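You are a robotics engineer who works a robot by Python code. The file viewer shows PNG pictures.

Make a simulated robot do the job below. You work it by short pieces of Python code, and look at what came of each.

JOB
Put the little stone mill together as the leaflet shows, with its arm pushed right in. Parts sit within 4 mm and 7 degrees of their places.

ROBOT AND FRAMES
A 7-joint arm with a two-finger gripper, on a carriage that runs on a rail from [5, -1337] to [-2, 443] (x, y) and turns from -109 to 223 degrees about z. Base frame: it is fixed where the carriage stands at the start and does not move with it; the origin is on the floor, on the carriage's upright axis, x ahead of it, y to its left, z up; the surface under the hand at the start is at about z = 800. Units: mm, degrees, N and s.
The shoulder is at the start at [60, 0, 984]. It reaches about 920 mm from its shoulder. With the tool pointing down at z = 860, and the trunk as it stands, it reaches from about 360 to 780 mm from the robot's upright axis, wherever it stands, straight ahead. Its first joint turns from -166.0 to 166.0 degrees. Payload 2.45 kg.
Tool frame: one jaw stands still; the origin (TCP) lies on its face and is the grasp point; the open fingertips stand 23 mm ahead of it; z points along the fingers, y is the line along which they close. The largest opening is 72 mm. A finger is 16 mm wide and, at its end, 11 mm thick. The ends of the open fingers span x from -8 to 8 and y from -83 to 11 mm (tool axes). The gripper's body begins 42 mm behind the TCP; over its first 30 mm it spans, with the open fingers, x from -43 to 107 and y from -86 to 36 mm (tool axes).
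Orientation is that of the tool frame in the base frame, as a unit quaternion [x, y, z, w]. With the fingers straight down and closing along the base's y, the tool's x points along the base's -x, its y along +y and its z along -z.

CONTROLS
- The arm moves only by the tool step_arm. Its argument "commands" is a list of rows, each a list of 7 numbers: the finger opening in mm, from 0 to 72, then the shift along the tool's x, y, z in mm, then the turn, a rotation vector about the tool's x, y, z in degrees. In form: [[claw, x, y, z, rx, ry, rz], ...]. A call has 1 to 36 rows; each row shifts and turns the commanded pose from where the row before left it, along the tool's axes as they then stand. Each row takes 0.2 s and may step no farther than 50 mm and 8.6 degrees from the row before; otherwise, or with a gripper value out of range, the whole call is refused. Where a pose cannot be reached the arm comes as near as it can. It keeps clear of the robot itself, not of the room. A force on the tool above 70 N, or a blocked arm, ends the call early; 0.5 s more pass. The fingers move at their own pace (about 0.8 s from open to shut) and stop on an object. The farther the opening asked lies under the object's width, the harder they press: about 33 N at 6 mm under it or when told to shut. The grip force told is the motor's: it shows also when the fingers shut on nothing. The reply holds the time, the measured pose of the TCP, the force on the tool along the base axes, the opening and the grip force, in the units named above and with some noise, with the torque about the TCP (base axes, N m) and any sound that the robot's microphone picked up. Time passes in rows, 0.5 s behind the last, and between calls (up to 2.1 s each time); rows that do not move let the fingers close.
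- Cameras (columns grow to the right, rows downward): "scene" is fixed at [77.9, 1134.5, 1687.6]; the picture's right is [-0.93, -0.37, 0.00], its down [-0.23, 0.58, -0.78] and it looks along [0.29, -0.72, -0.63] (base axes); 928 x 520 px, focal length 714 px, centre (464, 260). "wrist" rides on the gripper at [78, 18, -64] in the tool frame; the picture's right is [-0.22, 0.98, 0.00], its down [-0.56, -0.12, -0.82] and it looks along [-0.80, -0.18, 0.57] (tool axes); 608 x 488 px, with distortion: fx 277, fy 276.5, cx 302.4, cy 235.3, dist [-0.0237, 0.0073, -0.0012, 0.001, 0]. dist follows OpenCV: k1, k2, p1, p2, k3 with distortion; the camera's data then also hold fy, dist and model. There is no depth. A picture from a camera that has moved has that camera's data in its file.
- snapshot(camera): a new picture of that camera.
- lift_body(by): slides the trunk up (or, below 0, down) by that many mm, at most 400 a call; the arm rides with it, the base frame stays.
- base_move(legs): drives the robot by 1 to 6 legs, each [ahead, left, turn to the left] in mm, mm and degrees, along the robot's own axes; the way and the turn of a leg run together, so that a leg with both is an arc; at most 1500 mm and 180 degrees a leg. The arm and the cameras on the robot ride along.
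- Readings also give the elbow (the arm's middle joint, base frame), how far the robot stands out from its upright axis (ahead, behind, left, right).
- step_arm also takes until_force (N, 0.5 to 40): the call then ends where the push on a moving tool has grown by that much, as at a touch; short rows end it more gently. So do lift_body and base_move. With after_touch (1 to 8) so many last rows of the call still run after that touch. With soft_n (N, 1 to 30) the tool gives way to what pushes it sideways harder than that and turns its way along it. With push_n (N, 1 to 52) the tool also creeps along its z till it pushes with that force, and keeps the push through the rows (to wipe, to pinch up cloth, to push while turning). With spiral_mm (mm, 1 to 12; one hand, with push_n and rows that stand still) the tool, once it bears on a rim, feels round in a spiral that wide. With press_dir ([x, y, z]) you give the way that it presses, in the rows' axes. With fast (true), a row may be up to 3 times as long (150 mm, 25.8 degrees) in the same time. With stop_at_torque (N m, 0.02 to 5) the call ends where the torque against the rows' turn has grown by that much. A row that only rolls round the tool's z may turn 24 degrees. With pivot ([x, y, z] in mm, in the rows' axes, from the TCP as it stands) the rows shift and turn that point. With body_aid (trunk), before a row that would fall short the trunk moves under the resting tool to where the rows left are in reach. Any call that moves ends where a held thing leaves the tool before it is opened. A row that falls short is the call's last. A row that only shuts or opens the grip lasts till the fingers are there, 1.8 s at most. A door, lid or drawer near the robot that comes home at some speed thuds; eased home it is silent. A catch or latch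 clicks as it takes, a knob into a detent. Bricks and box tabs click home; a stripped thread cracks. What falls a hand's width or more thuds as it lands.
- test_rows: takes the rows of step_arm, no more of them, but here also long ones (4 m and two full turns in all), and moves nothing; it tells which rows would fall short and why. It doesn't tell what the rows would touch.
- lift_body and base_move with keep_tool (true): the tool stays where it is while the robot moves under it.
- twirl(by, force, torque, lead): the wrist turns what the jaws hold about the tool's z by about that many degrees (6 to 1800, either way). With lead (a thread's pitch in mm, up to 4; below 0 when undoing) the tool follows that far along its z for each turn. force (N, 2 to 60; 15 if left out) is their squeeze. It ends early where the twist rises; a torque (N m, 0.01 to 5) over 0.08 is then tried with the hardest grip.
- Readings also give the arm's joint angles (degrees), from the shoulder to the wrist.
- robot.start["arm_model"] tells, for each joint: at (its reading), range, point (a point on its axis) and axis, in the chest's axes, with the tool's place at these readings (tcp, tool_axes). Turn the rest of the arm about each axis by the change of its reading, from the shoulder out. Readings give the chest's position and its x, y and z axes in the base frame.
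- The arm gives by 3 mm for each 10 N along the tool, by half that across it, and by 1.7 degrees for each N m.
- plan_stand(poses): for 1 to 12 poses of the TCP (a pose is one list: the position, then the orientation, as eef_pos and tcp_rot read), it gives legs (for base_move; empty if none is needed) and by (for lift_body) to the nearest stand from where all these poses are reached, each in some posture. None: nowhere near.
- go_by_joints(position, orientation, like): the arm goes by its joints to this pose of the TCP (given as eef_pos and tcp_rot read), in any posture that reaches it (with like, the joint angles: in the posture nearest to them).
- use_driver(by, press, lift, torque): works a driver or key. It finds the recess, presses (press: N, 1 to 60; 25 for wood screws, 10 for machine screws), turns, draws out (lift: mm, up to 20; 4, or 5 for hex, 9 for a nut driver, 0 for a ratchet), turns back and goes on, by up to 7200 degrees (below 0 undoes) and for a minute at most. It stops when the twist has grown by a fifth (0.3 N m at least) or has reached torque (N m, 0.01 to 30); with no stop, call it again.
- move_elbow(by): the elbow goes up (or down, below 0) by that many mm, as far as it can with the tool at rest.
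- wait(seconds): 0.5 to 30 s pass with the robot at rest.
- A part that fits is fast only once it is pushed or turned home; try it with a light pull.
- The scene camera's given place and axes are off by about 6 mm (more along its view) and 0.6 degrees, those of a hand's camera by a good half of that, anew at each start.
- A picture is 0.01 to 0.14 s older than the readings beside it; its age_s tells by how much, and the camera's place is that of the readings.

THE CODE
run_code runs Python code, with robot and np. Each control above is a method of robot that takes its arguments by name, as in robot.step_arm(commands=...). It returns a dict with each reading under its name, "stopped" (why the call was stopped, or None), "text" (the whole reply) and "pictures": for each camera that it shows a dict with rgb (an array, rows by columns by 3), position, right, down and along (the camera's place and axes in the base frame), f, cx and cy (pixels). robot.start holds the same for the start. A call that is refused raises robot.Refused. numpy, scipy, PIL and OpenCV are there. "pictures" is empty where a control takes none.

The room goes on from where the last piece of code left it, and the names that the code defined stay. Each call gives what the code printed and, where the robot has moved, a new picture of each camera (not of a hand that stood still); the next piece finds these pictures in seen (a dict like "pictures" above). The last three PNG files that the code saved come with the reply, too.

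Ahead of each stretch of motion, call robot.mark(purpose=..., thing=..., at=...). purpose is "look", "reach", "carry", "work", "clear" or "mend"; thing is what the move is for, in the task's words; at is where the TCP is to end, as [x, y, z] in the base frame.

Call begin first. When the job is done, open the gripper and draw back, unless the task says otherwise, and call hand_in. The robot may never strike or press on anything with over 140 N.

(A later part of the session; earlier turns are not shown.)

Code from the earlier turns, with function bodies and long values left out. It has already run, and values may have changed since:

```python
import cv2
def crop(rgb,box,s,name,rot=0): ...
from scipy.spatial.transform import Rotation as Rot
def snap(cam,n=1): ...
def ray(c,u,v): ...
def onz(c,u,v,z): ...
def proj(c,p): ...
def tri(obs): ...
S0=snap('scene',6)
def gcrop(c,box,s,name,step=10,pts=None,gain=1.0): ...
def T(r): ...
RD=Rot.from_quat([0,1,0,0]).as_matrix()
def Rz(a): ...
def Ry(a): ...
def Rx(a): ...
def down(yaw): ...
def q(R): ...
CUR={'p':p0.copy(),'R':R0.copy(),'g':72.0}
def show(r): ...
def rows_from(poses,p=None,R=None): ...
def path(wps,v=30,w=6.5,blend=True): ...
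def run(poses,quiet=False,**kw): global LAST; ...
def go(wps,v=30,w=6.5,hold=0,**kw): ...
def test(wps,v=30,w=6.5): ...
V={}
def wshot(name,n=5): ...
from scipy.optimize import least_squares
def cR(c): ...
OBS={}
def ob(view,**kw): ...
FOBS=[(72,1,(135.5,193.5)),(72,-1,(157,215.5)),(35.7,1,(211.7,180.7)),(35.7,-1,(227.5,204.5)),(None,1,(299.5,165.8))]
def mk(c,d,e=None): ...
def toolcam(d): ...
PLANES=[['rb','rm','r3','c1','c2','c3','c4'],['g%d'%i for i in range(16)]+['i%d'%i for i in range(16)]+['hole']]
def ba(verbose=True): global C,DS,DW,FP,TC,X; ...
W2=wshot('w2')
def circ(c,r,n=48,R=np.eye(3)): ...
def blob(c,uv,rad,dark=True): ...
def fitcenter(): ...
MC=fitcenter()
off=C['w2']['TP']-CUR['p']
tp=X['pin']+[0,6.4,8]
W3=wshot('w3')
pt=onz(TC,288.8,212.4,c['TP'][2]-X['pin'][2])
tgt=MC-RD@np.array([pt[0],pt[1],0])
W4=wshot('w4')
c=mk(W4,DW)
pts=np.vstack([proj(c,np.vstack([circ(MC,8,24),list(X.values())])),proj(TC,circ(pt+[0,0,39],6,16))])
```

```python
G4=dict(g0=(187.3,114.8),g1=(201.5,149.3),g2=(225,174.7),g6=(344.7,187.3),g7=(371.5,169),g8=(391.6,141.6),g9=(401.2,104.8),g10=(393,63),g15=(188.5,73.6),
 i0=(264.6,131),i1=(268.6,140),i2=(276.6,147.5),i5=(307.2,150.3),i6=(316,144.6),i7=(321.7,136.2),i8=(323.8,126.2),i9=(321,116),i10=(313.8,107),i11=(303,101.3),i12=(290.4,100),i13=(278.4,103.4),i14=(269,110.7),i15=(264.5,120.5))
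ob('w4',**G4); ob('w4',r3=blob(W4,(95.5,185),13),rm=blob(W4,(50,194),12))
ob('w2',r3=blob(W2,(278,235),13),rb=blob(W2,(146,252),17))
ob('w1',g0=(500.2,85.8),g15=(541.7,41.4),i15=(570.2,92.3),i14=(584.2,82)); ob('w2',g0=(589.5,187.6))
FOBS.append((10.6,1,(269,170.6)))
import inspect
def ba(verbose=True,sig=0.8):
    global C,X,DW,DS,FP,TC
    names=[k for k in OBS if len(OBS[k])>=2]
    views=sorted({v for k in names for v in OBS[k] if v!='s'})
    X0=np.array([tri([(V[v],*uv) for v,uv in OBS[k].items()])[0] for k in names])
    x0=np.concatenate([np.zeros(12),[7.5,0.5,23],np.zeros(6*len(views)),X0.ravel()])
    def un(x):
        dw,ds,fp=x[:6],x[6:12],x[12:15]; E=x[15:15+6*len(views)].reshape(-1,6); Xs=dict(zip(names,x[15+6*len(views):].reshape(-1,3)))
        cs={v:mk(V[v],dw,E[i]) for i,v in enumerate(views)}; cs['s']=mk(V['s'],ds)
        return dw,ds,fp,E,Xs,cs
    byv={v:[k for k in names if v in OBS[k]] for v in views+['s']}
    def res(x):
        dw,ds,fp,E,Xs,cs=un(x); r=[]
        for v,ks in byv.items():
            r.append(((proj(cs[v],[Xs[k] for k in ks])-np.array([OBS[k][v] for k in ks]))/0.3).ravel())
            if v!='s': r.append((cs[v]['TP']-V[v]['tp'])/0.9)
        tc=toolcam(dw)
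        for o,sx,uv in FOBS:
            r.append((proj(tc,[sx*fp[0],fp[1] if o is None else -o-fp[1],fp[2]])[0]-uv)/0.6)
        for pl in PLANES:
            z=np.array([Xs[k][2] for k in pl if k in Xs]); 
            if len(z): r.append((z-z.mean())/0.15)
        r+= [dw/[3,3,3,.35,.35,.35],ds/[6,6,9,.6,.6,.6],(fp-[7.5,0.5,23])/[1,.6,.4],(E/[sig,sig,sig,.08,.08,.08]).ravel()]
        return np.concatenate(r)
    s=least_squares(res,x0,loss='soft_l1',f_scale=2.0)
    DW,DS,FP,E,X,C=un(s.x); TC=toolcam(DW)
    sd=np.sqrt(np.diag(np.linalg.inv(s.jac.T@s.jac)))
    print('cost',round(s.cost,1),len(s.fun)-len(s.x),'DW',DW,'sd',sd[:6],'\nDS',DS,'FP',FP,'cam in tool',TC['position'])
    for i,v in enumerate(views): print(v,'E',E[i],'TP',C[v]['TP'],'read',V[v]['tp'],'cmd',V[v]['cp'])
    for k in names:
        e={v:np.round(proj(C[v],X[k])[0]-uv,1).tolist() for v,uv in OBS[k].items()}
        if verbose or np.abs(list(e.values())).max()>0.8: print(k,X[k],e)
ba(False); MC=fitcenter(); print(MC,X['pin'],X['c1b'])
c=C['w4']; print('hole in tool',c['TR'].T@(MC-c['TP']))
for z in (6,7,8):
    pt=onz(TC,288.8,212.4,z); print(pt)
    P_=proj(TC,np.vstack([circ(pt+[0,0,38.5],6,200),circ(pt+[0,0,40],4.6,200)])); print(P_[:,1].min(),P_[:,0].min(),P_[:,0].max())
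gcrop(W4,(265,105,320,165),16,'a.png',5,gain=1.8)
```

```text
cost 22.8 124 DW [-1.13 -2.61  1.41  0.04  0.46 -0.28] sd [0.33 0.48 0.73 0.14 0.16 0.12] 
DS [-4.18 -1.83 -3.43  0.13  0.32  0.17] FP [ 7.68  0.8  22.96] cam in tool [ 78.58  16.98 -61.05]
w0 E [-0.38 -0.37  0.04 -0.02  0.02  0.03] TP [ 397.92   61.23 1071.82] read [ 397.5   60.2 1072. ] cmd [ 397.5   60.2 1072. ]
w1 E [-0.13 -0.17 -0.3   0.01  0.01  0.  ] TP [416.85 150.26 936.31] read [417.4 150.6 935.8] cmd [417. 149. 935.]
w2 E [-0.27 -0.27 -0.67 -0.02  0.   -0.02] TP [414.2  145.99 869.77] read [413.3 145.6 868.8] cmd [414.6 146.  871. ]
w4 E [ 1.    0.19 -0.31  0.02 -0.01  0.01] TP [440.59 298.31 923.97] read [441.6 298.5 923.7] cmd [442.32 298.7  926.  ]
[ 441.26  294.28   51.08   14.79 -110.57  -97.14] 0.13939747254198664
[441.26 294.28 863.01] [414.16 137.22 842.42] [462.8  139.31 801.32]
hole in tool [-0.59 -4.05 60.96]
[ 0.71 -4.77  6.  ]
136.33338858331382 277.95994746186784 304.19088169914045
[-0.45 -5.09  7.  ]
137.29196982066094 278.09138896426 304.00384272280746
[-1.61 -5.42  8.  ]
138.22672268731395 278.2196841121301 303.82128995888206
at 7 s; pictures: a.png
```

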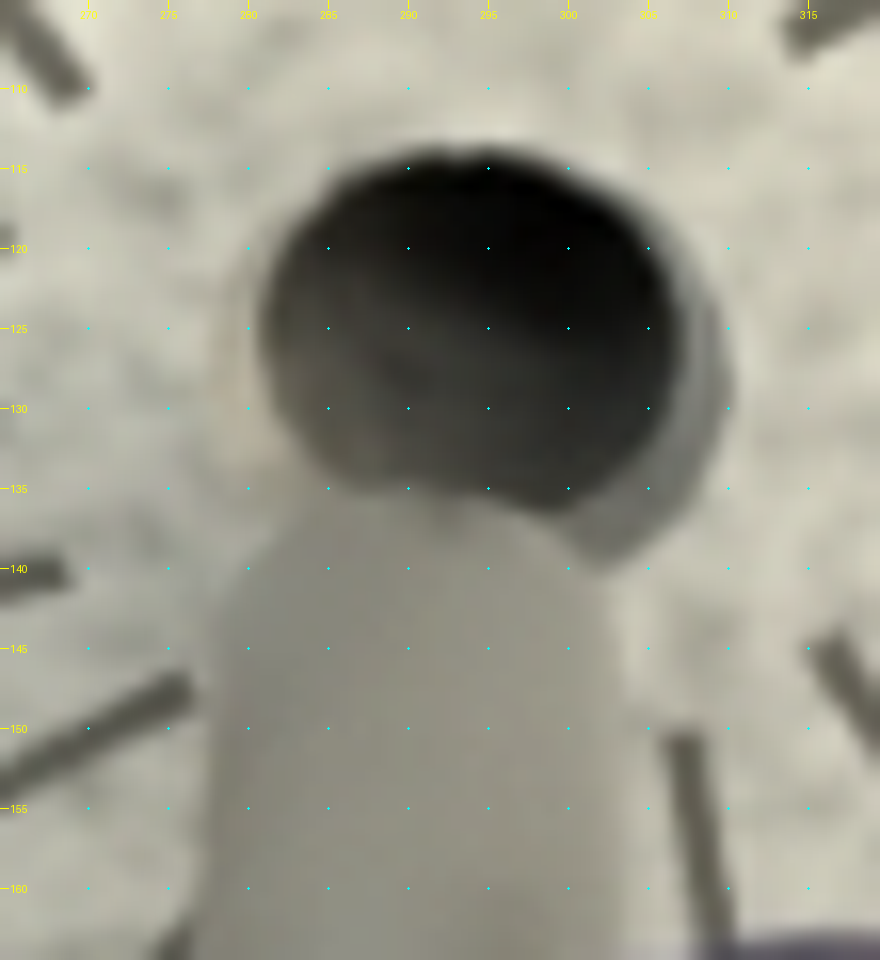

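```python
CUR['p']=C['w4']['TP'].copy()
a=CUR['p']+[0.4,1.0,-9]
r=go([(a,None,0),((a[0],a[1],887.5),None,0)],v=5,until_force=5)
W5=wshot('w5'); c=mk(W5,DW); print(c['TP'])
gcrop(W5,(200,80,380,260),6,'a.png',10,gain=1.4)
```

```text
{'time': 9.6, 'eef_pos': [442.4, 300.0, 888.4], 'tcp_rot': [0.0, 1.0, 0.001, 0.001], 'contact_force': [-0.4, 0.4, 0.3], 'moment': [-0.01, 0.0, -0.03], 'opening': 10.6, 'finger_force': 32.9, 'joint angles': [-38.7, 33.3, -0.9, 108.6, -10.7, 44.1, 25.9], 'stopped': "stopped in row 9: the force on the tool changed by as much as was asked; the commanded pose now lies on the row's line, as far along as the tool got"}
{"joints allow a turn about the tool's z of": [270.0, -240.0], 'stopped in row 9': "the force on the tool changed by as much as was asked; the commanded pose now lies on the row's line, as far along as the tool got"}
[442.46 298.66 889.23]
at 10 s; pictures: scene, wrist, a.png
```

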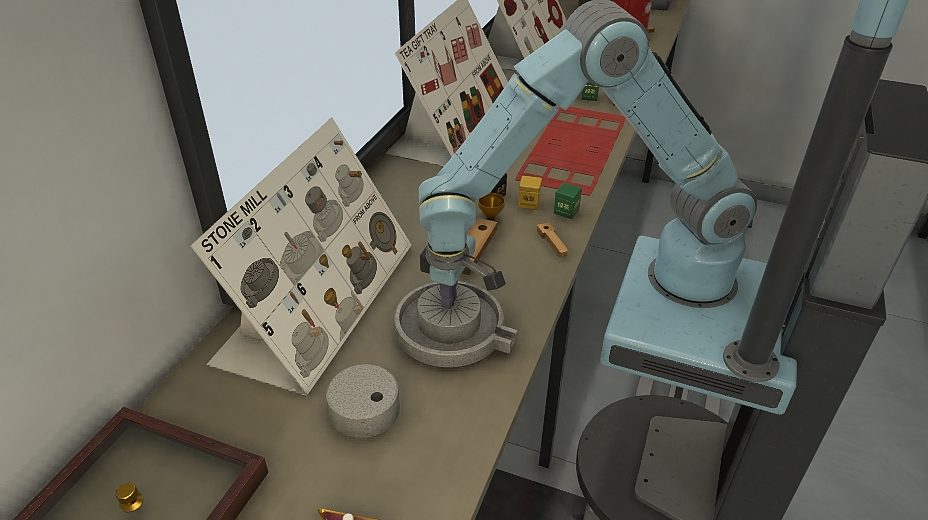

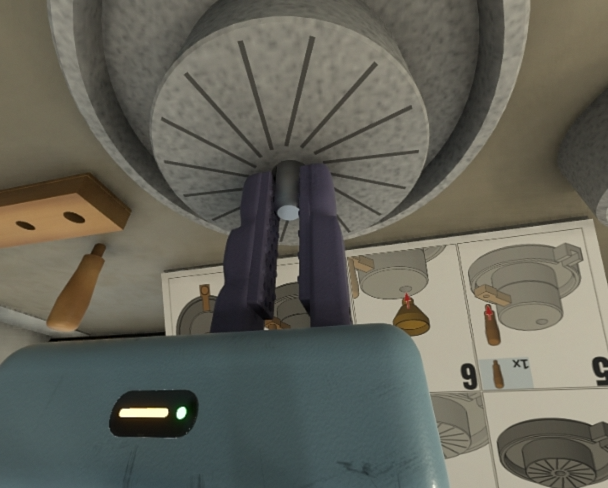

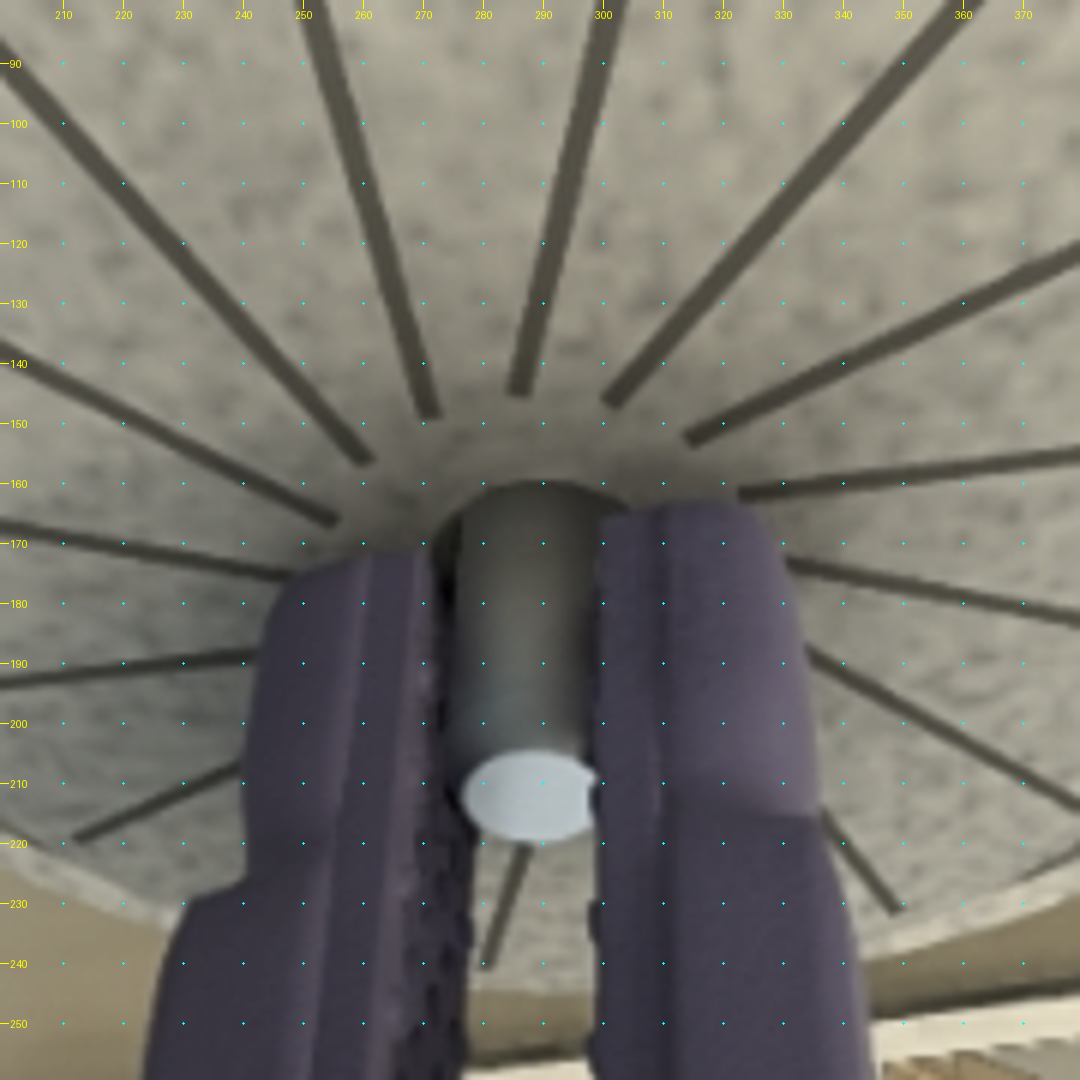

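```python
from scipy.ndimage import map_coordinates, gaussian_filter
def edgefit(c,cen,r,z=None,arc=(0,360),w=3,n=72,sign=0,it=3,chan=None,fixr=False):
    """fit a level circle at height z to the strongest radial edge"""
    g=c['rgb'].astype(float); g=g.mean(2) if chan is None else g@np.array(chan,float)
    cen=np.array(cen,float)
    for _ in range(it):
        A=np.radians(np.concatenate([np.linspace(a0,a1,n,endpoint=False) for a0,a1 in (arc if isinstance(arc,list) else [arc])])); E=[]
        rr=np.linspace(r-w,r+w,61)
        for a in A:
            Pw=cen+np.outer(rr,[np.cos(a),np.sin(a),0]); uv=proj(c,Pw)
            if uv[:,0].min()<1 or uv[:,1].min()<1 or uv[:,0].max()>g.shape[1]-2 or uv[:,1].max()>g.shape[0]-2: continue
            pr=map_coordinates(g,[uv[:,1],uv[:,0]],order=1); d=np.gradient(gaussian_filter(pr,0.6*60/np.linalg.norm(uv[-1]-uv[0]),mode='nearest'))
            d=np.abs(d) if sign==0 else d*sign
            E.append(Pw[np.argmax(d)])
        E=np.array(E)
        s=least_squares(lambda x:np.hypot(*(E[:,:2]-x[:2]).T)-(r if fixr else x[2]),[*cen[:2],r],loss='cauchy',f_scale=0.3)
        cen[:2]=s.x[:2]; r=r if fixr else s.x[2]
    return cen,round(r,2),round(float(np.median(np.abs(s.fun))),2)
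cs=C['s']
print('lower',edgefit(cs,MC,55,arc=(20,200),sign=-1,w=4))
print('lower w4',edgefit(C['w4'],MC,55,arc=(40,320),sign=-1,w=3))
print('pin hole scene',edgefit(cs,MC-[0,0,1],7,sign=1,w=3))
for k,r_ in (('rb',9),('rm',5.5),('r3',7)):
    print(k,[edgefit(C[v],X[k],r_,sign=1)[1] for v in ('s','w0','w1')])
for z in (845,848,851):
    a=edgefit(cs,onz(cs,362,390.5,z),54,sign=-1,w=4); b=edgefit(cs,onz(cs,376.3,396.2,z),9,sign=1); d=b[0]-a[0]
    print(z,a,b,np.hypot(*d[:2]),np.degrees(np.arctan2(d[1],d[0])))
print('bottom',edgefit(cs,[490,515,801.3],55,arc=(50,200),w=4,fixr=True,sign=-1))
for z in (830,835):
    print(z,edgefit(cs,[*MC[:2],z],95,arc=(20,160),sign=-1,w=4))
    e=(onz(cs,517,330,z)+onz(cs,510,342.5,z))/2-MC; print('spout',e,np.degrees(np.arctan2(e[1],e[0])))
gcrop(S0,(355,380,400,412),24,'a.png',5)
gcrop(S0,(480,312,530,362),20,'b.png',5)
```

```text
lower (array([440.16, 297.48, 863.01]), np.float64(54.24), 0.24)
lower w4 (array([440.73, 294.58, 863.01]), np.float64(54.35), 0.1)
pin hole scene (array([441.63, 294.48, 862.01]), np.float64(7.58), 0.21)
rb [np.float64(9.55), np.float64(9.78), np.float64(9.75)]
rm [np.float64(5.42), np.float64(5.77), np.float64(5.82)]
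r3 [np.float64(6.6), np.float64(6.8), np.float64(6.82)]
845 (array([497.33, 510.24, 845.  ]), np.float64(55.13), 0.29) (array([471.06, 512.79, 845.  ]), np.float64(9.59), 0.19) 26.39087044241693 174.46397607433383
848 (array([495.85, 512.47, 848.  ]), np.float64(54.93), 0.28) (array([469.67, 515.  , 848.  ]), np.float64(9.55), 0.19) 26.300500132184293 174.48024289027282
851 (array([494.36, 514.66, 851.  ]), np.float64(54.76), 0.29) (array([468.3 , 517.21, 851.  ]), np.float64(9.52), 0.18) 26.191556382234914 174.41722321374385
bottom (array([497.36, 510.5 , 801.3 ]), 55, 0.43)
830 (array([443.39, 289.74, 830.  ]), np.float64(95.83), 0.22)
spout [-120.05    2.71  -33.01] 178.70808649118786
835 (array([441.27, 294.65, 835.  ]), np.float64(95.27), 0.25)
spout [-121.45    7.59  -28.01] 176.42510922928125
at 10 s; pictures: a.png, b.png
```

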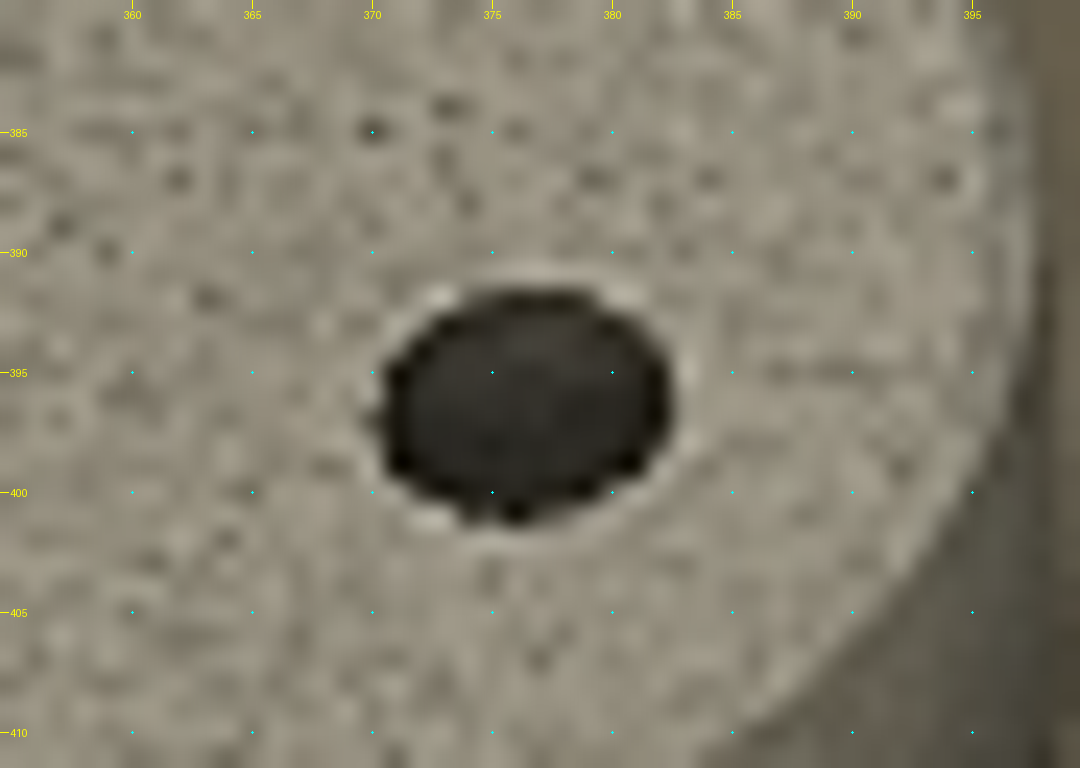

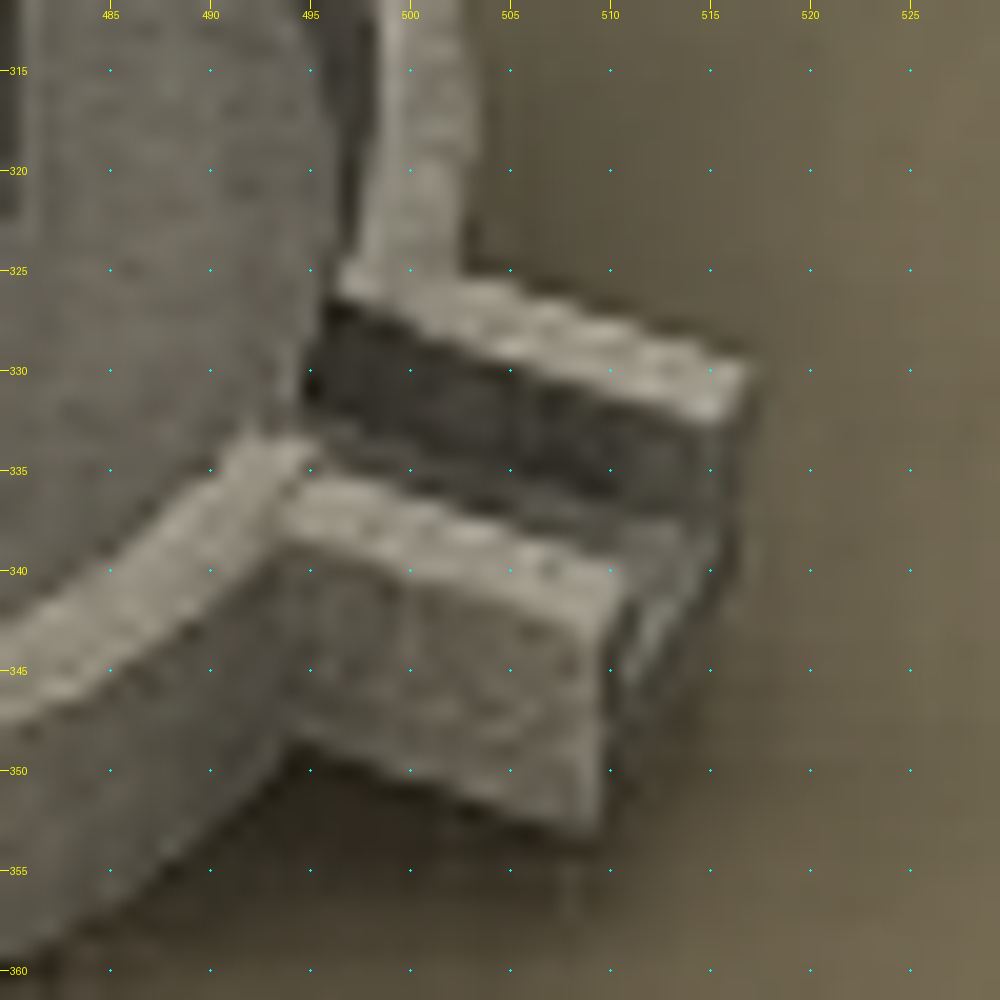

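```python
CUR['p']=np.array([441.5,299.3,889.]); CUR['R']=down(0)
robot.mark(purpose='clear',thing='steel pin',at=[452,312,925])
ps=[(CUR['p']+[0,0.5,0],down(0),24),(CUR['p']+[0,2,2],down(0),34)]
p_,g_=CUR['p'].copy(),CUR['g']
CUR['p'],CUR['g']=ps[-1][0],34
ps+=path([((441.5,302,912),down(10),60),((455,314,925),down(32),72)],v=16,w=8)
CUR['p'],CUR['g']=p_,g_
r=run(ps)
W6=wshot('w6')
robot.mark(purpose='reach',thing='upper stone',at=[467.5,517,850])
r=robot.base_move(legs=[[0,195,0]]); LAST=r; print(r['text'])
CUR['p']=CUR['p']+[0,195,0]
W7=wshot('w7'); print(mk(W7,DW)['TP'])
gcrop(W6,(0,0,608,330),2.2,'a.png',20)
gcrop(W7,(0,0,608,330),2.2,'b.png',20)
```

```text
{'time': 11.8, 'eef_pos': [455.2, 313.9, 925.8], 'tcp_rot': [-0.277, 0.961, 0.001, 0.0], 'contact_force': [0.0, -0.3, -0.5], 'moment': [-0.03, -0.01, 0.0], 'opening': 70.3, 'finger_force': 0.0, 'joint angles': [-33.0, 32.1, 7.6, 102.7, -19.6, 53.1, -2.7], 'stopped': None}
{"joints allow a turn about the tool's z of": [300.0, -200.0]}
time: 13.7
eef_pos: [454.1, 508.5, 925.5]
tcp_rot: [-0.275, 0.961, 0.001, 0.0]
contact_force: [0.4, 0.1, 0.5]
moment: [0.01, 0.01, -0.01]
opening: 70.3
finger_force: 0.0
joint angles: [-33.0, 32.2, 7.6, 102.6, -19.6, 53.0, -2.5]
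elbow: [264.5, 334.1, 1306.6]
trunk travel left (down, up): [-467.0, 123.0]
robot x, y, heading: [2.1, 193.2, 0.1]
stands out: [516.0, 228.0, 460.0, 1741.0]
chest position: [-0.3, 191.9, 983.2]
chest axes: [[1.0, 0.0017, 0.0], [-0.0017, 1.0, 0.0], [0.0, 0.0, 1.0]]
[454.03 509.7  926.87]
at 14 s; pictures: scene, wrist, a.png, b.png
```

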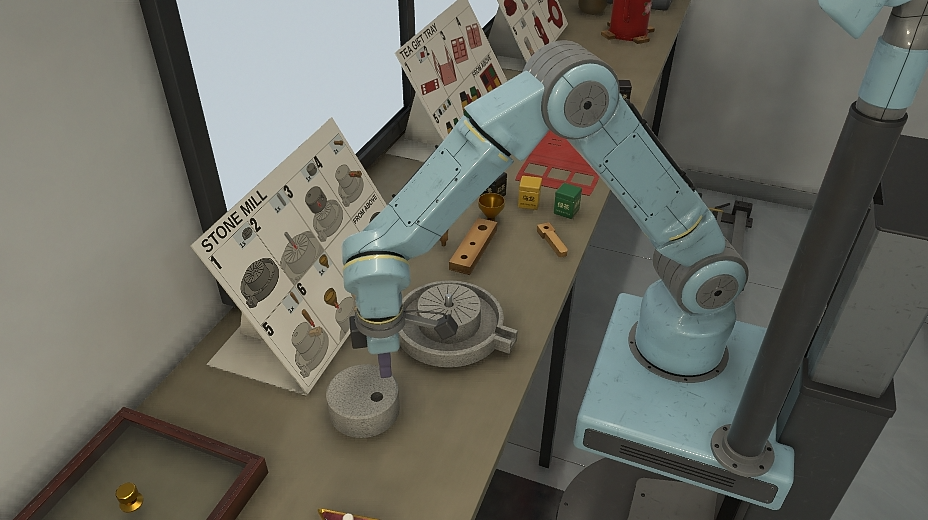

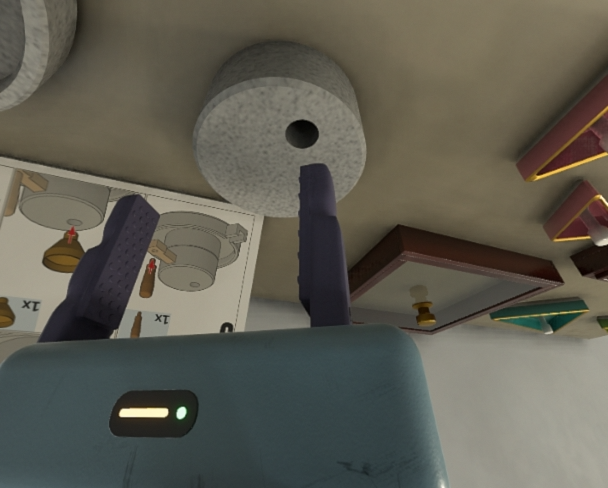

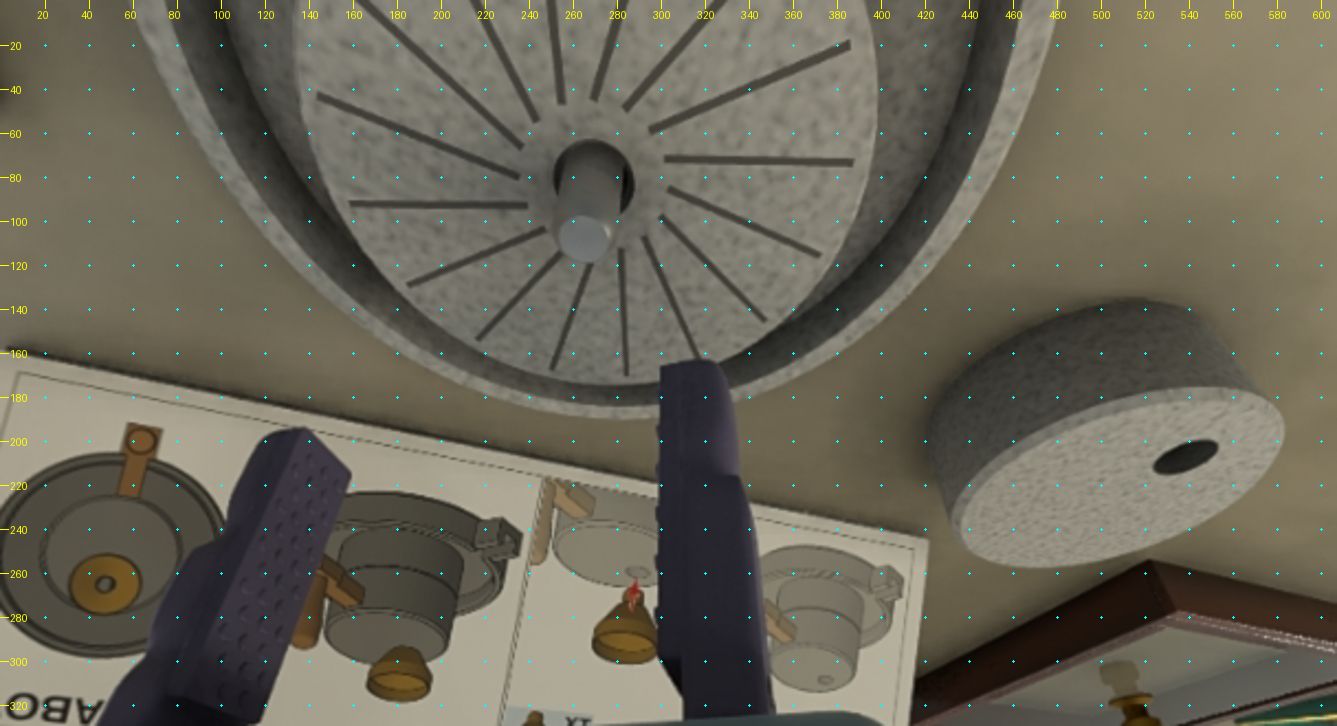

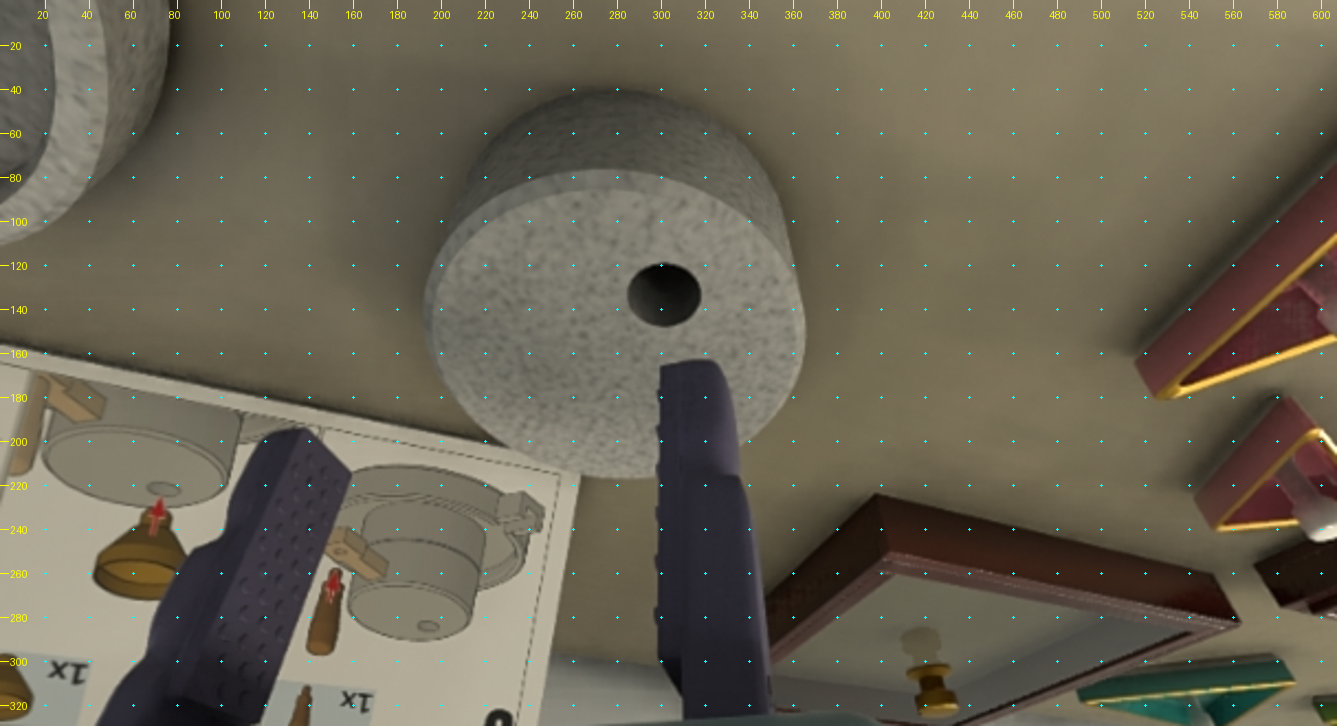

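```python
GM=dict(ro=51.08,ri=14.79,ao=-110.57,ai=-97.14)
def gpt(k,outer,cen=None):
    cen=MC if cen is None else cen
    a=np.radians((GM['ao'] if outer else GM['ai'])+22.5*k); return cen+(GM['ro'] if outer else GM['ri'])*np.array([np.cos(a),np.sin(a),0])
def samp(c,Pw,g=None):
    g=c['rgb'].astype(float).mean(2) if g is None else g
    uv=proj(c,Pw.reshape(-1,3)); return map_coordinates(g,[uv[:,1],uv[:,0]],order=1,cval=np.nan).reshape(Pw.shape[:-1])
def grooves(c):
    out={}; rgb=c['rgb'].astype(float); bl=rgb[...,2]-rgb[...,1]
    for k in range(16):
        a,b=gpt(k,False),gpt(k,True); L=np.linalg.norm(b-a); t=(b-a)/L; n=np.array([-t[1],t[0],0])
        for nm,s0,sg in (('i',0,1),('g',L,-1)):
            ss=s0+sg*np.linspace(3,9,7); nn=np.linspace(-2.8,2.8,41)
            Pw=a+ss[:,None,None]*t+nn[None,:,None]*n; I=samp(c,Pw)
            if np.isnan(I).any() or samp(c,Pw,bl).max()>3: continue
            pr=I.mean(0); bg=np.median(pr); w=np.clip(bg-pr-0.3*(bg-pr.min()),0,None)
            if bg-pr.min()<15: continue
            n0=(w*nn).sum()/w.sum()
            s2=s0+sg*np.linspace(-3,3,61); Pw=a+s2[:,None,None]*t+(n0+np.array([-.25,0,.25]))[None,:,None]*n; I=samp(c,Pw)
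            if np.isnan(I).any() or samp(c,Pw,bl).max()>3: continue
            d=np.gradient(gaussian_filter(I.mean(1),3,mode='nearest')); j=np.argmin(d)
            if I.mean(1)[:5].mean()-I.mean(1)[-5:].mean()<12: continue
            out[nm+str(k)]=tuple(proj(c,a+s2[j]*t+n0*n)[0])
    return out
for v in ('w5','w6'):
    g=grooves(mk(V[v],DW)); print(v,len(g)); ob(v,**g)
FH=np.array([470.3,514,847.])
for v in ('w6','w7','s'):
    c=C['s'] if v=='s' else mk(V[v],DW)
    e=edgefit(c,FH,9.6,sign=1,w=4); print(v,e); ob(v,fh=tuple(proj(c,e[0])[0]))
ba(False); MC=fitcenter(); FH=X['fh']; print(MC,FH)
for v in ('w6','w7','s'): print(v,edgefit(C[v],FH,9.6,sign=1,w=2))
c=C['w7']
print('top inner',edgefit(c,[496.5,511.5,FH[2]],52,arc=(170,280),sign=-1,w=1.8))
print('top outer',edgefit(c,[496.5,511.5,FH[2]-3],55,arc=(120,300),sign=-1,w=1.8))
print('bottom',edgefit(c,[496.5,511.5,802.3],55,arc=(160,270),sign=0,w=2.5))
gcrop(W7,(180,30,380,230),6,'a.png',10,gain=1.5)
```

```text
w5 17
w6 24
w6 (array([470.25, 516.55, 847.  ]), np.float64(9.61), 0.07)
w7 (array([471.03, 515.8 , 847.  ]), np.float64(9.72), 0.01)
s (array([470.14, 514.27, 847.  ]), np.float64(9.56), 0.14)
cost 30.2 210 DW [-0.91 -2.71  1.75 -0.    0.33 -0.24] sd [0.26 0.44 0.65 0.12 0.11 0.08] 
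DS [-4.36 -1.2  -2.77  0.16  0.32  0.22] FP [ 7.64  0.77 22.95] cam in tool [ 78.31  17.14 -60.78]
w0 E [-0.52 -0.3   0.09 -0.01  0.03  0.03] TP [ 397.77   61.31 1071.84] read [ 397.5   60.2 1072. ] cmd [ 397.5   60.2 1072. ]
w1 E [-0.07 -0.21 -0.4   0.02  0.01  0.  ] TP [416.91 150.23 936.19] read [417.4 150.6 935.8] cmd [417. 149. 935.]
w2 E [-0.19 -0.35 -0.84 -0.02  0.01 -0.02] TP [414.28 145.92 869.59] read [413.3 145.6 868.8] cmd [414.6 146.  871. ]
w4 E [ 1.4   0.22 -0.53  0.02 -0.01 -0.  ] TP [440.99 298.33 923.75] read [441.6 298.5 923.7] cmd [442.32 298.7  926.  ]
w5 E [-0.05  0.25 -0.03 -0.02 -0.    0.01] TP [442.42 298.9  889.2 ] read [442.4 300.  888.4] cmd [442.4 300.  888.4]
w6 E [-0.29  0.35 -0.13  0.02 -0.01  0.  ] TP [455.43 313.97 926.44] read [455.2 313.9 925.8] cmd [455. 314. 925.]
w7 E [-0.12 -0.45 -0.7  -0.01  0.01 -0.  ] TP [453.89 509.24 926.14] read [454.1 508.5 925.5] cmd [455. 509. 925.]
[ 442.01  294.18   51.14   14.75 -110.69  -97.22] 0.1321538772035069
[442.01 294.18 862.48] [469.97 514.89 847.94]
w6 (array([469.92, 514.86, 847.94]), np.float64(9.53), 0.07)
w7 (array([469.97, 514.87, 847.94]), np.float64(9.59), 0.07)
s (array([470.01, 514.88, 847.94]), np.float64(9.55), 0.2)
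top inner (array([497.59, 509.87, 847.94]), np.float64(52.06), 0.06)
top outer (array([497.44, 509.93, 844.94]), np.float64(55.05), 0.07)
bottom (array([495.93, 509.12, 802.3 ]), np.float64(53.9), 0.16)
at 14 s; pictures: a.png
```

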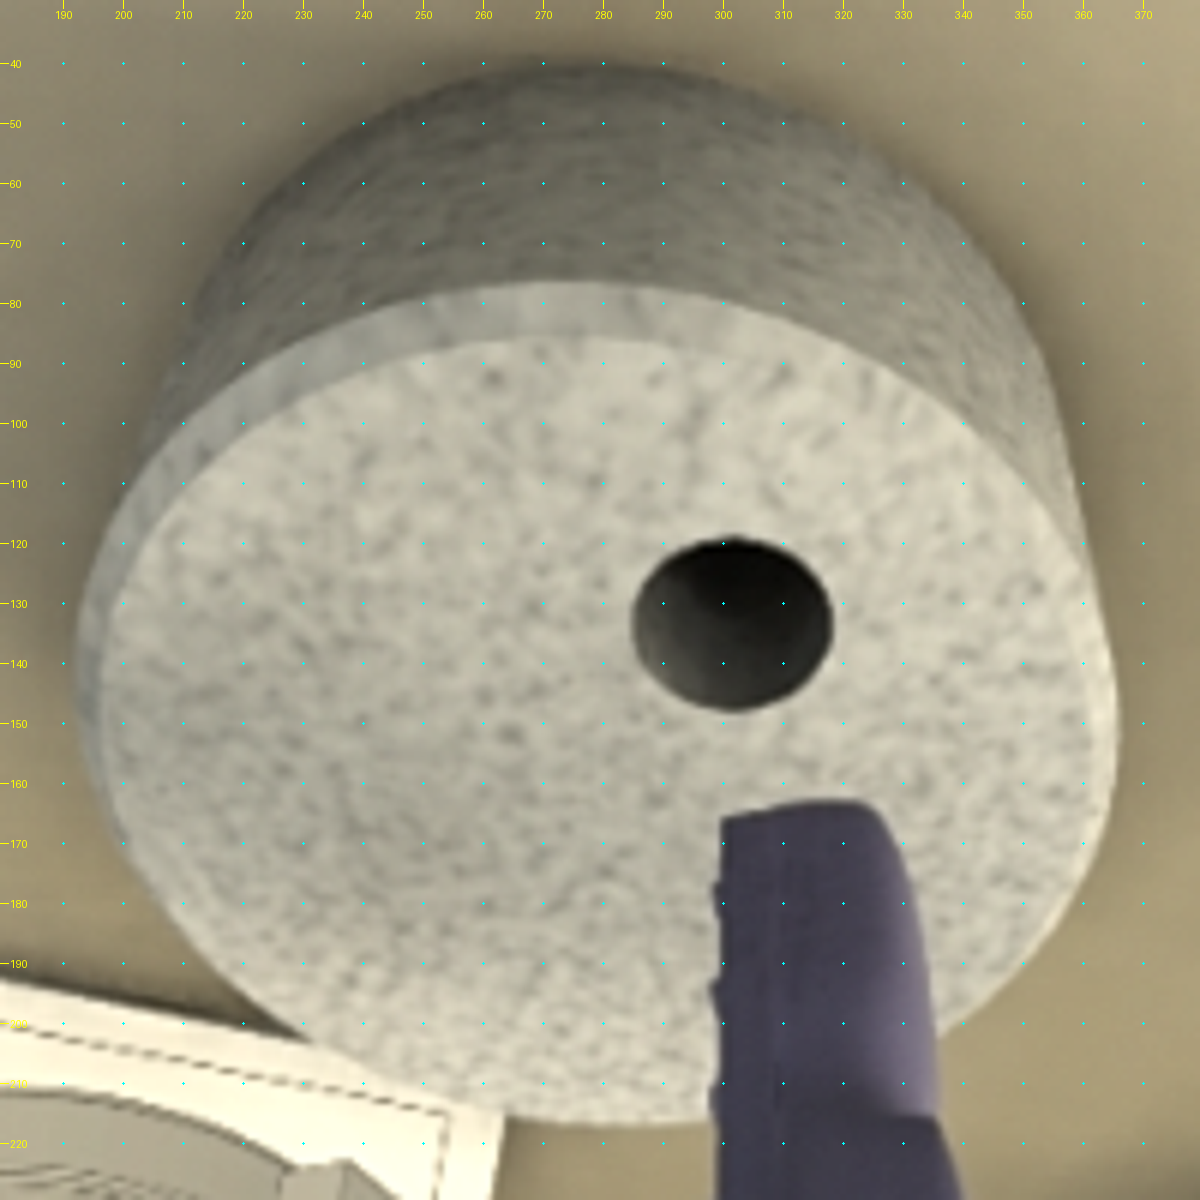

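```python
def onx(c,u,v,x):
    o,d=ray(c,u,v); return o+d*(x-o[0])/d[0]
for nm,uv in dict(tip=(299.5,165.8),padback=(308.5,164.5),s1=(325,165),s2=(330,173),s3=(333.5,187),s4=(335.5,202),s5=(336,212),step=(334,216),s6=(341,232),s7=(344.5,250),pad2=(299.5,298),pad3=(299.3,240)).items():
    print(nm,[onx(TC,*uv,x) for x in (8,4,0)])
print('moving')
for nm,uv in dict(tip=(135.5,193.5),pb=(129,194.5),rear=(79,316),rearb=(71,315.5),rearfar=(114.5,328)).items():
    o,d=ray(TC,*uv); print(nm,o+d*(-72.77-o[1])/d[1])
for nm,uv in dict(a=(118,198),b=(110,209),c=(103,224),d=(100,238),e=(96,245),f=(84,250)).items():
    print(nm,[onx(TC,*uv,x)+[0,72,0] for x in (8,6,4)])
for nm,uv in dict(a=(192,185),b=(186,194),c=(181.5,207),d=(179.5,220),e=(179,231),f=(167.5,238)).items():
    print(nm,[onx(TC,*uv,x)+[0,35.7,0] for x in (8,6,4)])
SC=np.array([497.5,509.9,FH[2]]); d=SC-FH; print(np.hypot(*d[:2]),np.degrees(np.arctan2(d[1],d[0])))
for th in (45,50,55,60):
    e=28*np.sin(np.radians(th)); print(th,28*np.cos(np.radians(th))+np.sqrt(55**2-(e-8)**2)-4.5,np.degrees(np.arcsin((e-8)/55)))
```

```text
tip [array([ 8.  ,  0.89, 22.42]), array([ 4.  , -0.03, 27.15]), array([ 0.  , -0.96, 31.89])]
padback [array([ 8.  ,  4.43, 22.3 ]), array([ 4.  ,  3.71, 27.02]), array([ 0.  ,  2.98, 31.75])]
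s1 [array([ 8.  , 10.72, 20.47]), array([ 4.  , 10.36, 25.09]), array([ 0.  ,  9.99, 29.72])]
s2 [array([ 8.  , 12.34, 15.73]), array([ 4.  , 12.06, 20.08]), array([ 0.  , 11.79, 24.44])]
s3 [array([ 8.  , 13.14,  8.45]), array([ 4.  , 12.91, 12.38]), array([ 0.  , 12.68, 16.32])]
s4 [array([ 8.  , 13.35,  1.41]), array([ 4.  , 13.14,  4.95]), array([ 0.  , 12.92,  8.49])]
s5 [array([ 8.  , 13.22, -2.9 ]), array([ 4.  , 12.99,  0.39]), array([ 0.  , 12.77,  3.68])]
step [array([ 8.  , 12.46, -4.45]), array([ 4.  , 12.19, -1.24]), array([ 0.  , 11.93,  1.96])]
s6 [array([  8.  ,  14.18, -11.08]), array([ 4.  , 14.02, -8.25]), array([ 0.  , 13.85, -5.42])]
s7 [array([  8.  ,  14.68, -17.68]), array([  4.  ,  14.55, -15.23]), array([ -0.  ,  14.41, -12.77])]
pad2 [array([  8.  ,   1.19, -31.44]), array([  4.  ,   0.28, -29.77]), array([  0.  ,  -0.63, -28.1 ])]
pad3 [array([  8.  ,   1.03, -12.17]), array([ 4.  ,  0.11, -9.41]), array([ 0.  , -0.81, -6.64])]
moving
tip [  7.69 -72.77  23.04]
pb [ 10.23 -72.77  20.1 ]
rear [  7.56 -72.77 -31.46]
rearb [ 10.17 -72.77 -32.17]
rearfar [ -7.6  -72.77 -30.95]
a [array([ 8.  , -8.95, 21.71]), array([  6.  , -11.74,  24.06]), array([  4.  , -14.53,  26.4 ])]
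b [array([  8.  , -10.27,  15.62]), array([  6.  , -13.09,  17.79]), array([  4.  , -15.92,  19.96])]
c [array([ 8.  , -9.87,  7.48]), array([  6.  , -12.69,   9.42]), array([  4.  , -15.5 ,  11.36])]
d [array([ 8.  , -7.73,  0.18]), array([  6.  , -10.48,   1.91]), array([  4.  , -13.24,   3.65])]
e [array([ 8.  , -7.97, -3.08]), array([  6.  , -10.74,  -1.44]), array([  4. , -13.5,   0.2])]
f [array([  8.  , -12.74,  -4.76]), array([  6.  , -15.63,  -3.17]), array([  4.  , -18.53,  -1.58])]
a [array([ 8.  , -9.13, 21.88]), array([  6.  , -10.89,  24.23]), array([  4.  , -12.65,  26.58])]
b [array([  8.  , -10.62,  17.09]), array([  6.  , -12.42,  19.3 ]), array([  4.  , -14.22,  21.52])]
c [array([  8.  , -10.73,  10.16]), array([  6.  , -12.53,  12.18]), array([  4.  , -14.34,  14.2 ])]
d [array([ 8.  , -9.72,  3.52]), array([  6.  , -11.5 ,   5.35]), array([  4.  , -13.28,   7.18])]
e [array([ 8.  , -8.42, -1.8 ]), array([  6.  , -10.16,  -0.13]), array([  4.  , -11.91,   1.55])]
f [array([  8.  , -12.39,  -4.34]), array([  6.  , -14.24,  -2.74]), array([  4.  , -16.1 ,  -1.13])]
27.979466763420476 -10.26669399507527
45 69.01848203362609 12.387784120112462
50 66.82832425815657 14.154161326786552
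55 64.49319434904116 15.757611971051718
60 62.04502241787921 17.18339068693147
at 14 s; pictures: none, as the robot has not moved
```

```python
CUR['p']=C['w7']['TP'].copy(); print(Rot.from_matrix(C['w7']['TR']@CUR['R'].T).as_rotvec(degrees=True))
CUR['R']=down(31.9)
RS=down(34.7); tgt=FH-5.4*RS[:,1]
r=go([(tgt+[0,0,27],RS,72)],v=18)
W8=wshot('w8'); c=mk(W8,DW); print(c['TP'],CUR['p'])
e=edgefit(c,FH,9.6,sign=1,w=3); print(e, c['TR'].T@(e[0]-c['TP']))
e2=edgefit(c,SC-[0,0,3],55,arc=(110,310),sign=-1,w=2.2); print(e2)
gcrop(W8,(250,120,370,230),9,'a.png',10,gain=1.6)
```

```text
[ 0.   -0.03  0.01]
{'time': 15.0, 'eef_pos': [471.0, 512.8, 875.4], 'tcp_rot': [-0.297, 0.955, 0.0, -0.001], 'contact_force': [-0.8, -0.6, -0.7], 'moment': [0.0, 0.0, 0.0], 'opening': 70.3, 'finger_force': 0.1, 'joint angles': [-32.2, 38.6, 7.6, 101.1, -19.5, 47.5, -3.3], 'stopped': None}
{"joints allow a turn about the tool's z of": [300.0, -200.0]}
[473.67 511.09 874.63] [473.04 510.45 874.94]
(array([471.14, 513.1 , 847.94]), np.float64(9.65), 0.09) [ 0.85  3.06 26.7 ]
(array([498.25, 508.08, 844.94]), np.float64(54.6), 0.08)
at 15 s; pictures: scene, wrist, a.png
```

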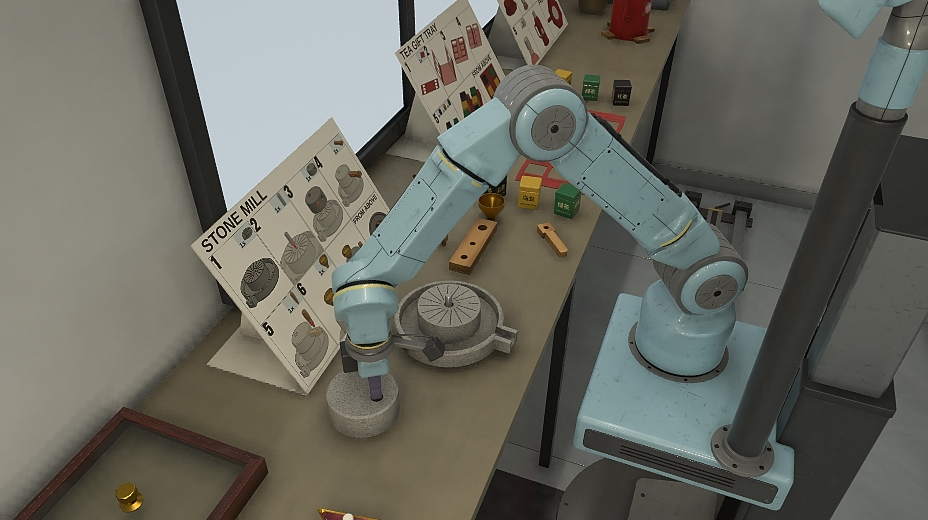

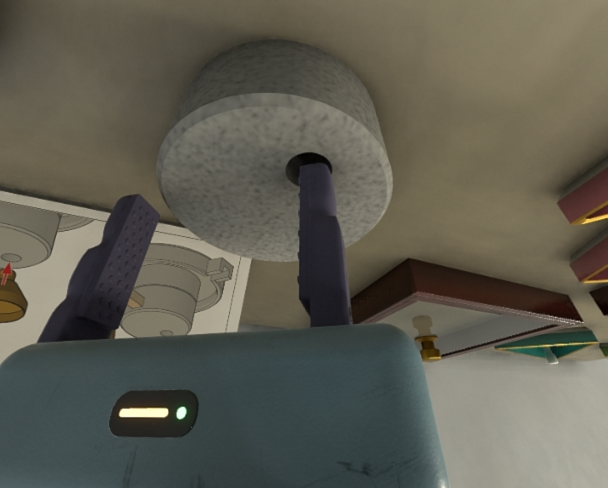

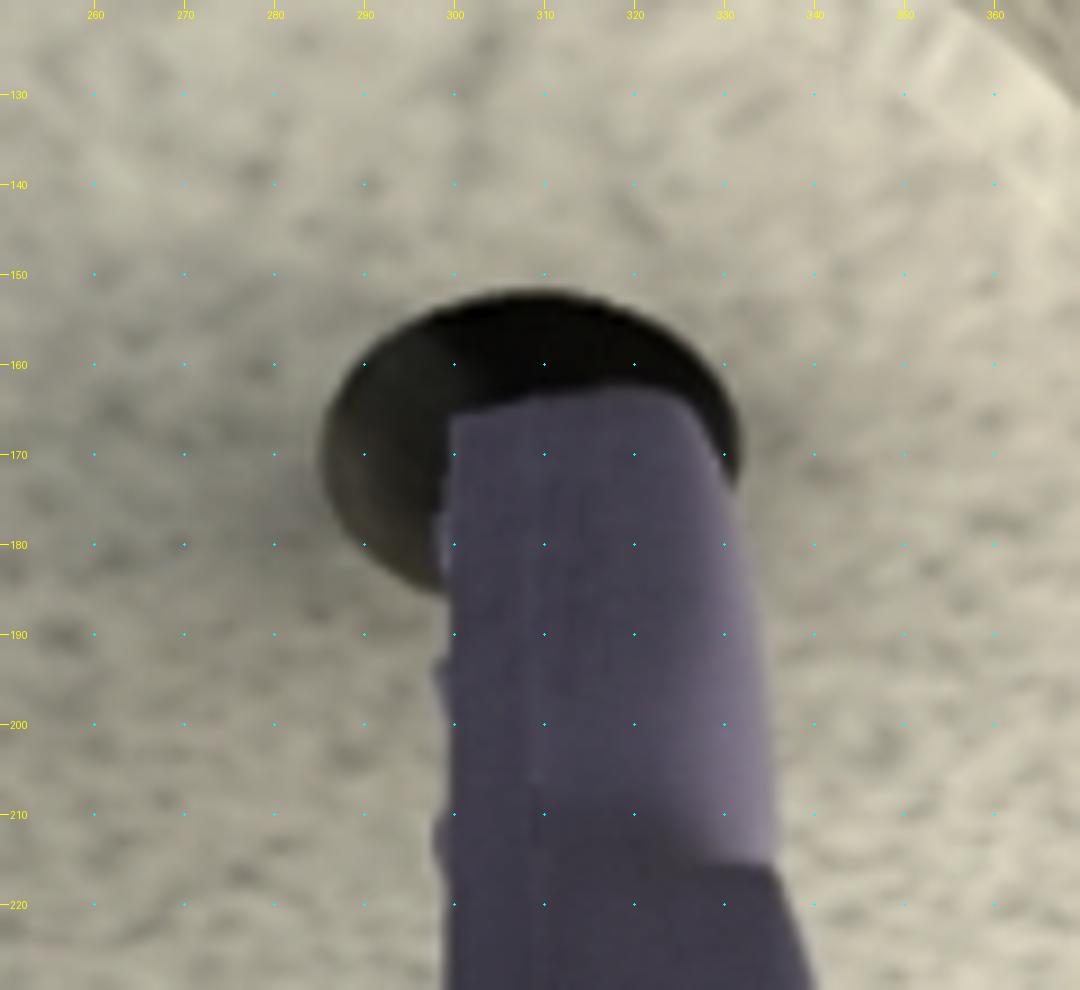

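```python
def tcam(c):
    o=dict(TC); o['rgb']=c['rgb']; return o
def fmask(c):
    rgb=cv2.GaussianBlur(c['rgb'].astype(np.float32),(0,0),1); m=((rgb[...,2]-rgb[...,1])>4).astype(np.uint8); m[322:]=1
    return cv2.dilate(m,np.ones((7,7),np.uint8))
def stonefit(c,x0,circs,free,it=4,w=2.2,draw=None):
    """x=[px,py,pz, rx,ry, phi(feed hole angle), Rtop, zbot, ecc, rhole] in the tool frame (z down)"""
    tc=tcam(c); g=c['rgb'].astype(float).mean(2); m=fmask(c); x=np.array(x0,float)
    def geo(x,k):
        R=Rot.from_rotvec(np.radians([x[3],x[4],0])).as_matrix(); ph=np.radians(x[5])
        loc,r={'top':((0,0,0),x[6]),'cham':((0,0,55-x[6]),55),'bot':((0,0,x[7]),55),'hole':((x[8]*np.cos(ph),x[8]*np.sin(ph),0),x[9])}[k]
        return x[:3]+R@np.array(loc),R,r
    for i in range(it):
        E=[]
        for k,a0,a1,sg in circs:
            cen,R,r=geo(x,k); ww=w if i<2 else 1.2; rr=np.linspace(r-ww,r+ww,45); U=[]
            for a in np.radians(np.arange(a0,a1,2 if k!='hole' else 5)):
                uv=proj(tc,cen+np.outer(rr,R@[np.cos(a),np.sin(a),0]))
                if uv.min()<1 or map_coordinates(m,[uv[:,1],uv[:,0]],order=0).max()>0: continue
                pr=map_coordinates(g,[uv[:,1],uv[:,0]],order=1); d=np.gradient(gaussian_filter(pr,0.6*44/np.linalg.norm(uv[-1]-uv[0]),mode='nearest'))
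                d=np.abs(d) if sg==0 else d*sg; U.append(uv[np.argmax(d)])
            if U: E.append((k,np.array(U),np.array([ray(tc,*u)[1] for u in U])))
        def res(y):
            xx=x.copy(); xx[free]=y; out=[]
            for k,U,D in E:
                cen,R,r=geo(xx,k); n=R[:,2]; o=tc['position']; Pp=o+D*(((cen-o)@n)/(D@n))[:,None]
                Q=cen+(Pp-cen)*(r/np.linalg.norm(Pp-cen,axis=1))[:,None]
                out.append(np.linalg.norm(proj(tc,Q)-U,axis=1)*np.sign(np.linalg.norm(Pp-cen,axis=1)-r))
            return np.concatenate(out)
        s=least_squares(res,x[free],loss='cauchy',f_scale=0.3); x[free]=s.x
    print('fit',x,'med px',round(float(np.median(np.abs(s.fun))),2),len(s.fun),'hole',geo(x,'hole')[0],'bottom centre',geo(x,'bot')[0])
    if draw:
        pts=np.vstack([proj(tc,circ(geo(x,k)[0],geo(x,k)[2],60,geo(x,k)[1])) for k in ('top','cham','bot','hole')])
        gcrop(c,(100,10,440,310),4,draw,20,pts,gain=1.5)
    return x
sc=c['TR'].T@(np.array([498.4,508.1,847.94])-c['TP']); print(sc)
CI=[('top',-60,60,-1),('top',125,235,0),('cham',-62,62,-1),('bot',-50,60,0),('hole',0,360,1)]
x8=stonefit(W8,[*sc,0,0,45,52,45.3,28,9.6],CI,[0,1,2,5,6,7,8,9],draw='a.png')
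x8b=stonefit(W8,x8,CI,[0,1,2,3,4,5,6,7,8,9])
c7=C['w7']; x7=stonefit(W7,[*(c7['TR'].T@(SC-c7['TP'])),0,0,42,52,45.3,28,9.6],CI,[0,1,2,5,6,7,8,9])
```

```text
[-18.78 -16.5   26.61]
fit [-19.16 -16.7   26.94   0.     0.    44.58  51.99  46.8   27.99   9.59] med px 0.15 251 hole [ 0.78  2.95 26.94] bottom centre [-19.16 -16.7   73.73]
fit [-19.19 -16.72  26.98   0.06  -0.04  44.63  51.99  46.93  27.98   9.59] med px 0.15 251 hole [ 0.72  2.94 27.02] bottom centre [-19.23 -16.77  73.91]
fit [-37.11 -22.5   77.93   0.     0.    42.25  51.95  47.12  27.98   9.57] med px 0.11 283 hole [-16.4   -3.69  77.93] bottom centre [-37.11 -22.5  125.04]
at 15 s; pictures: a.png
```

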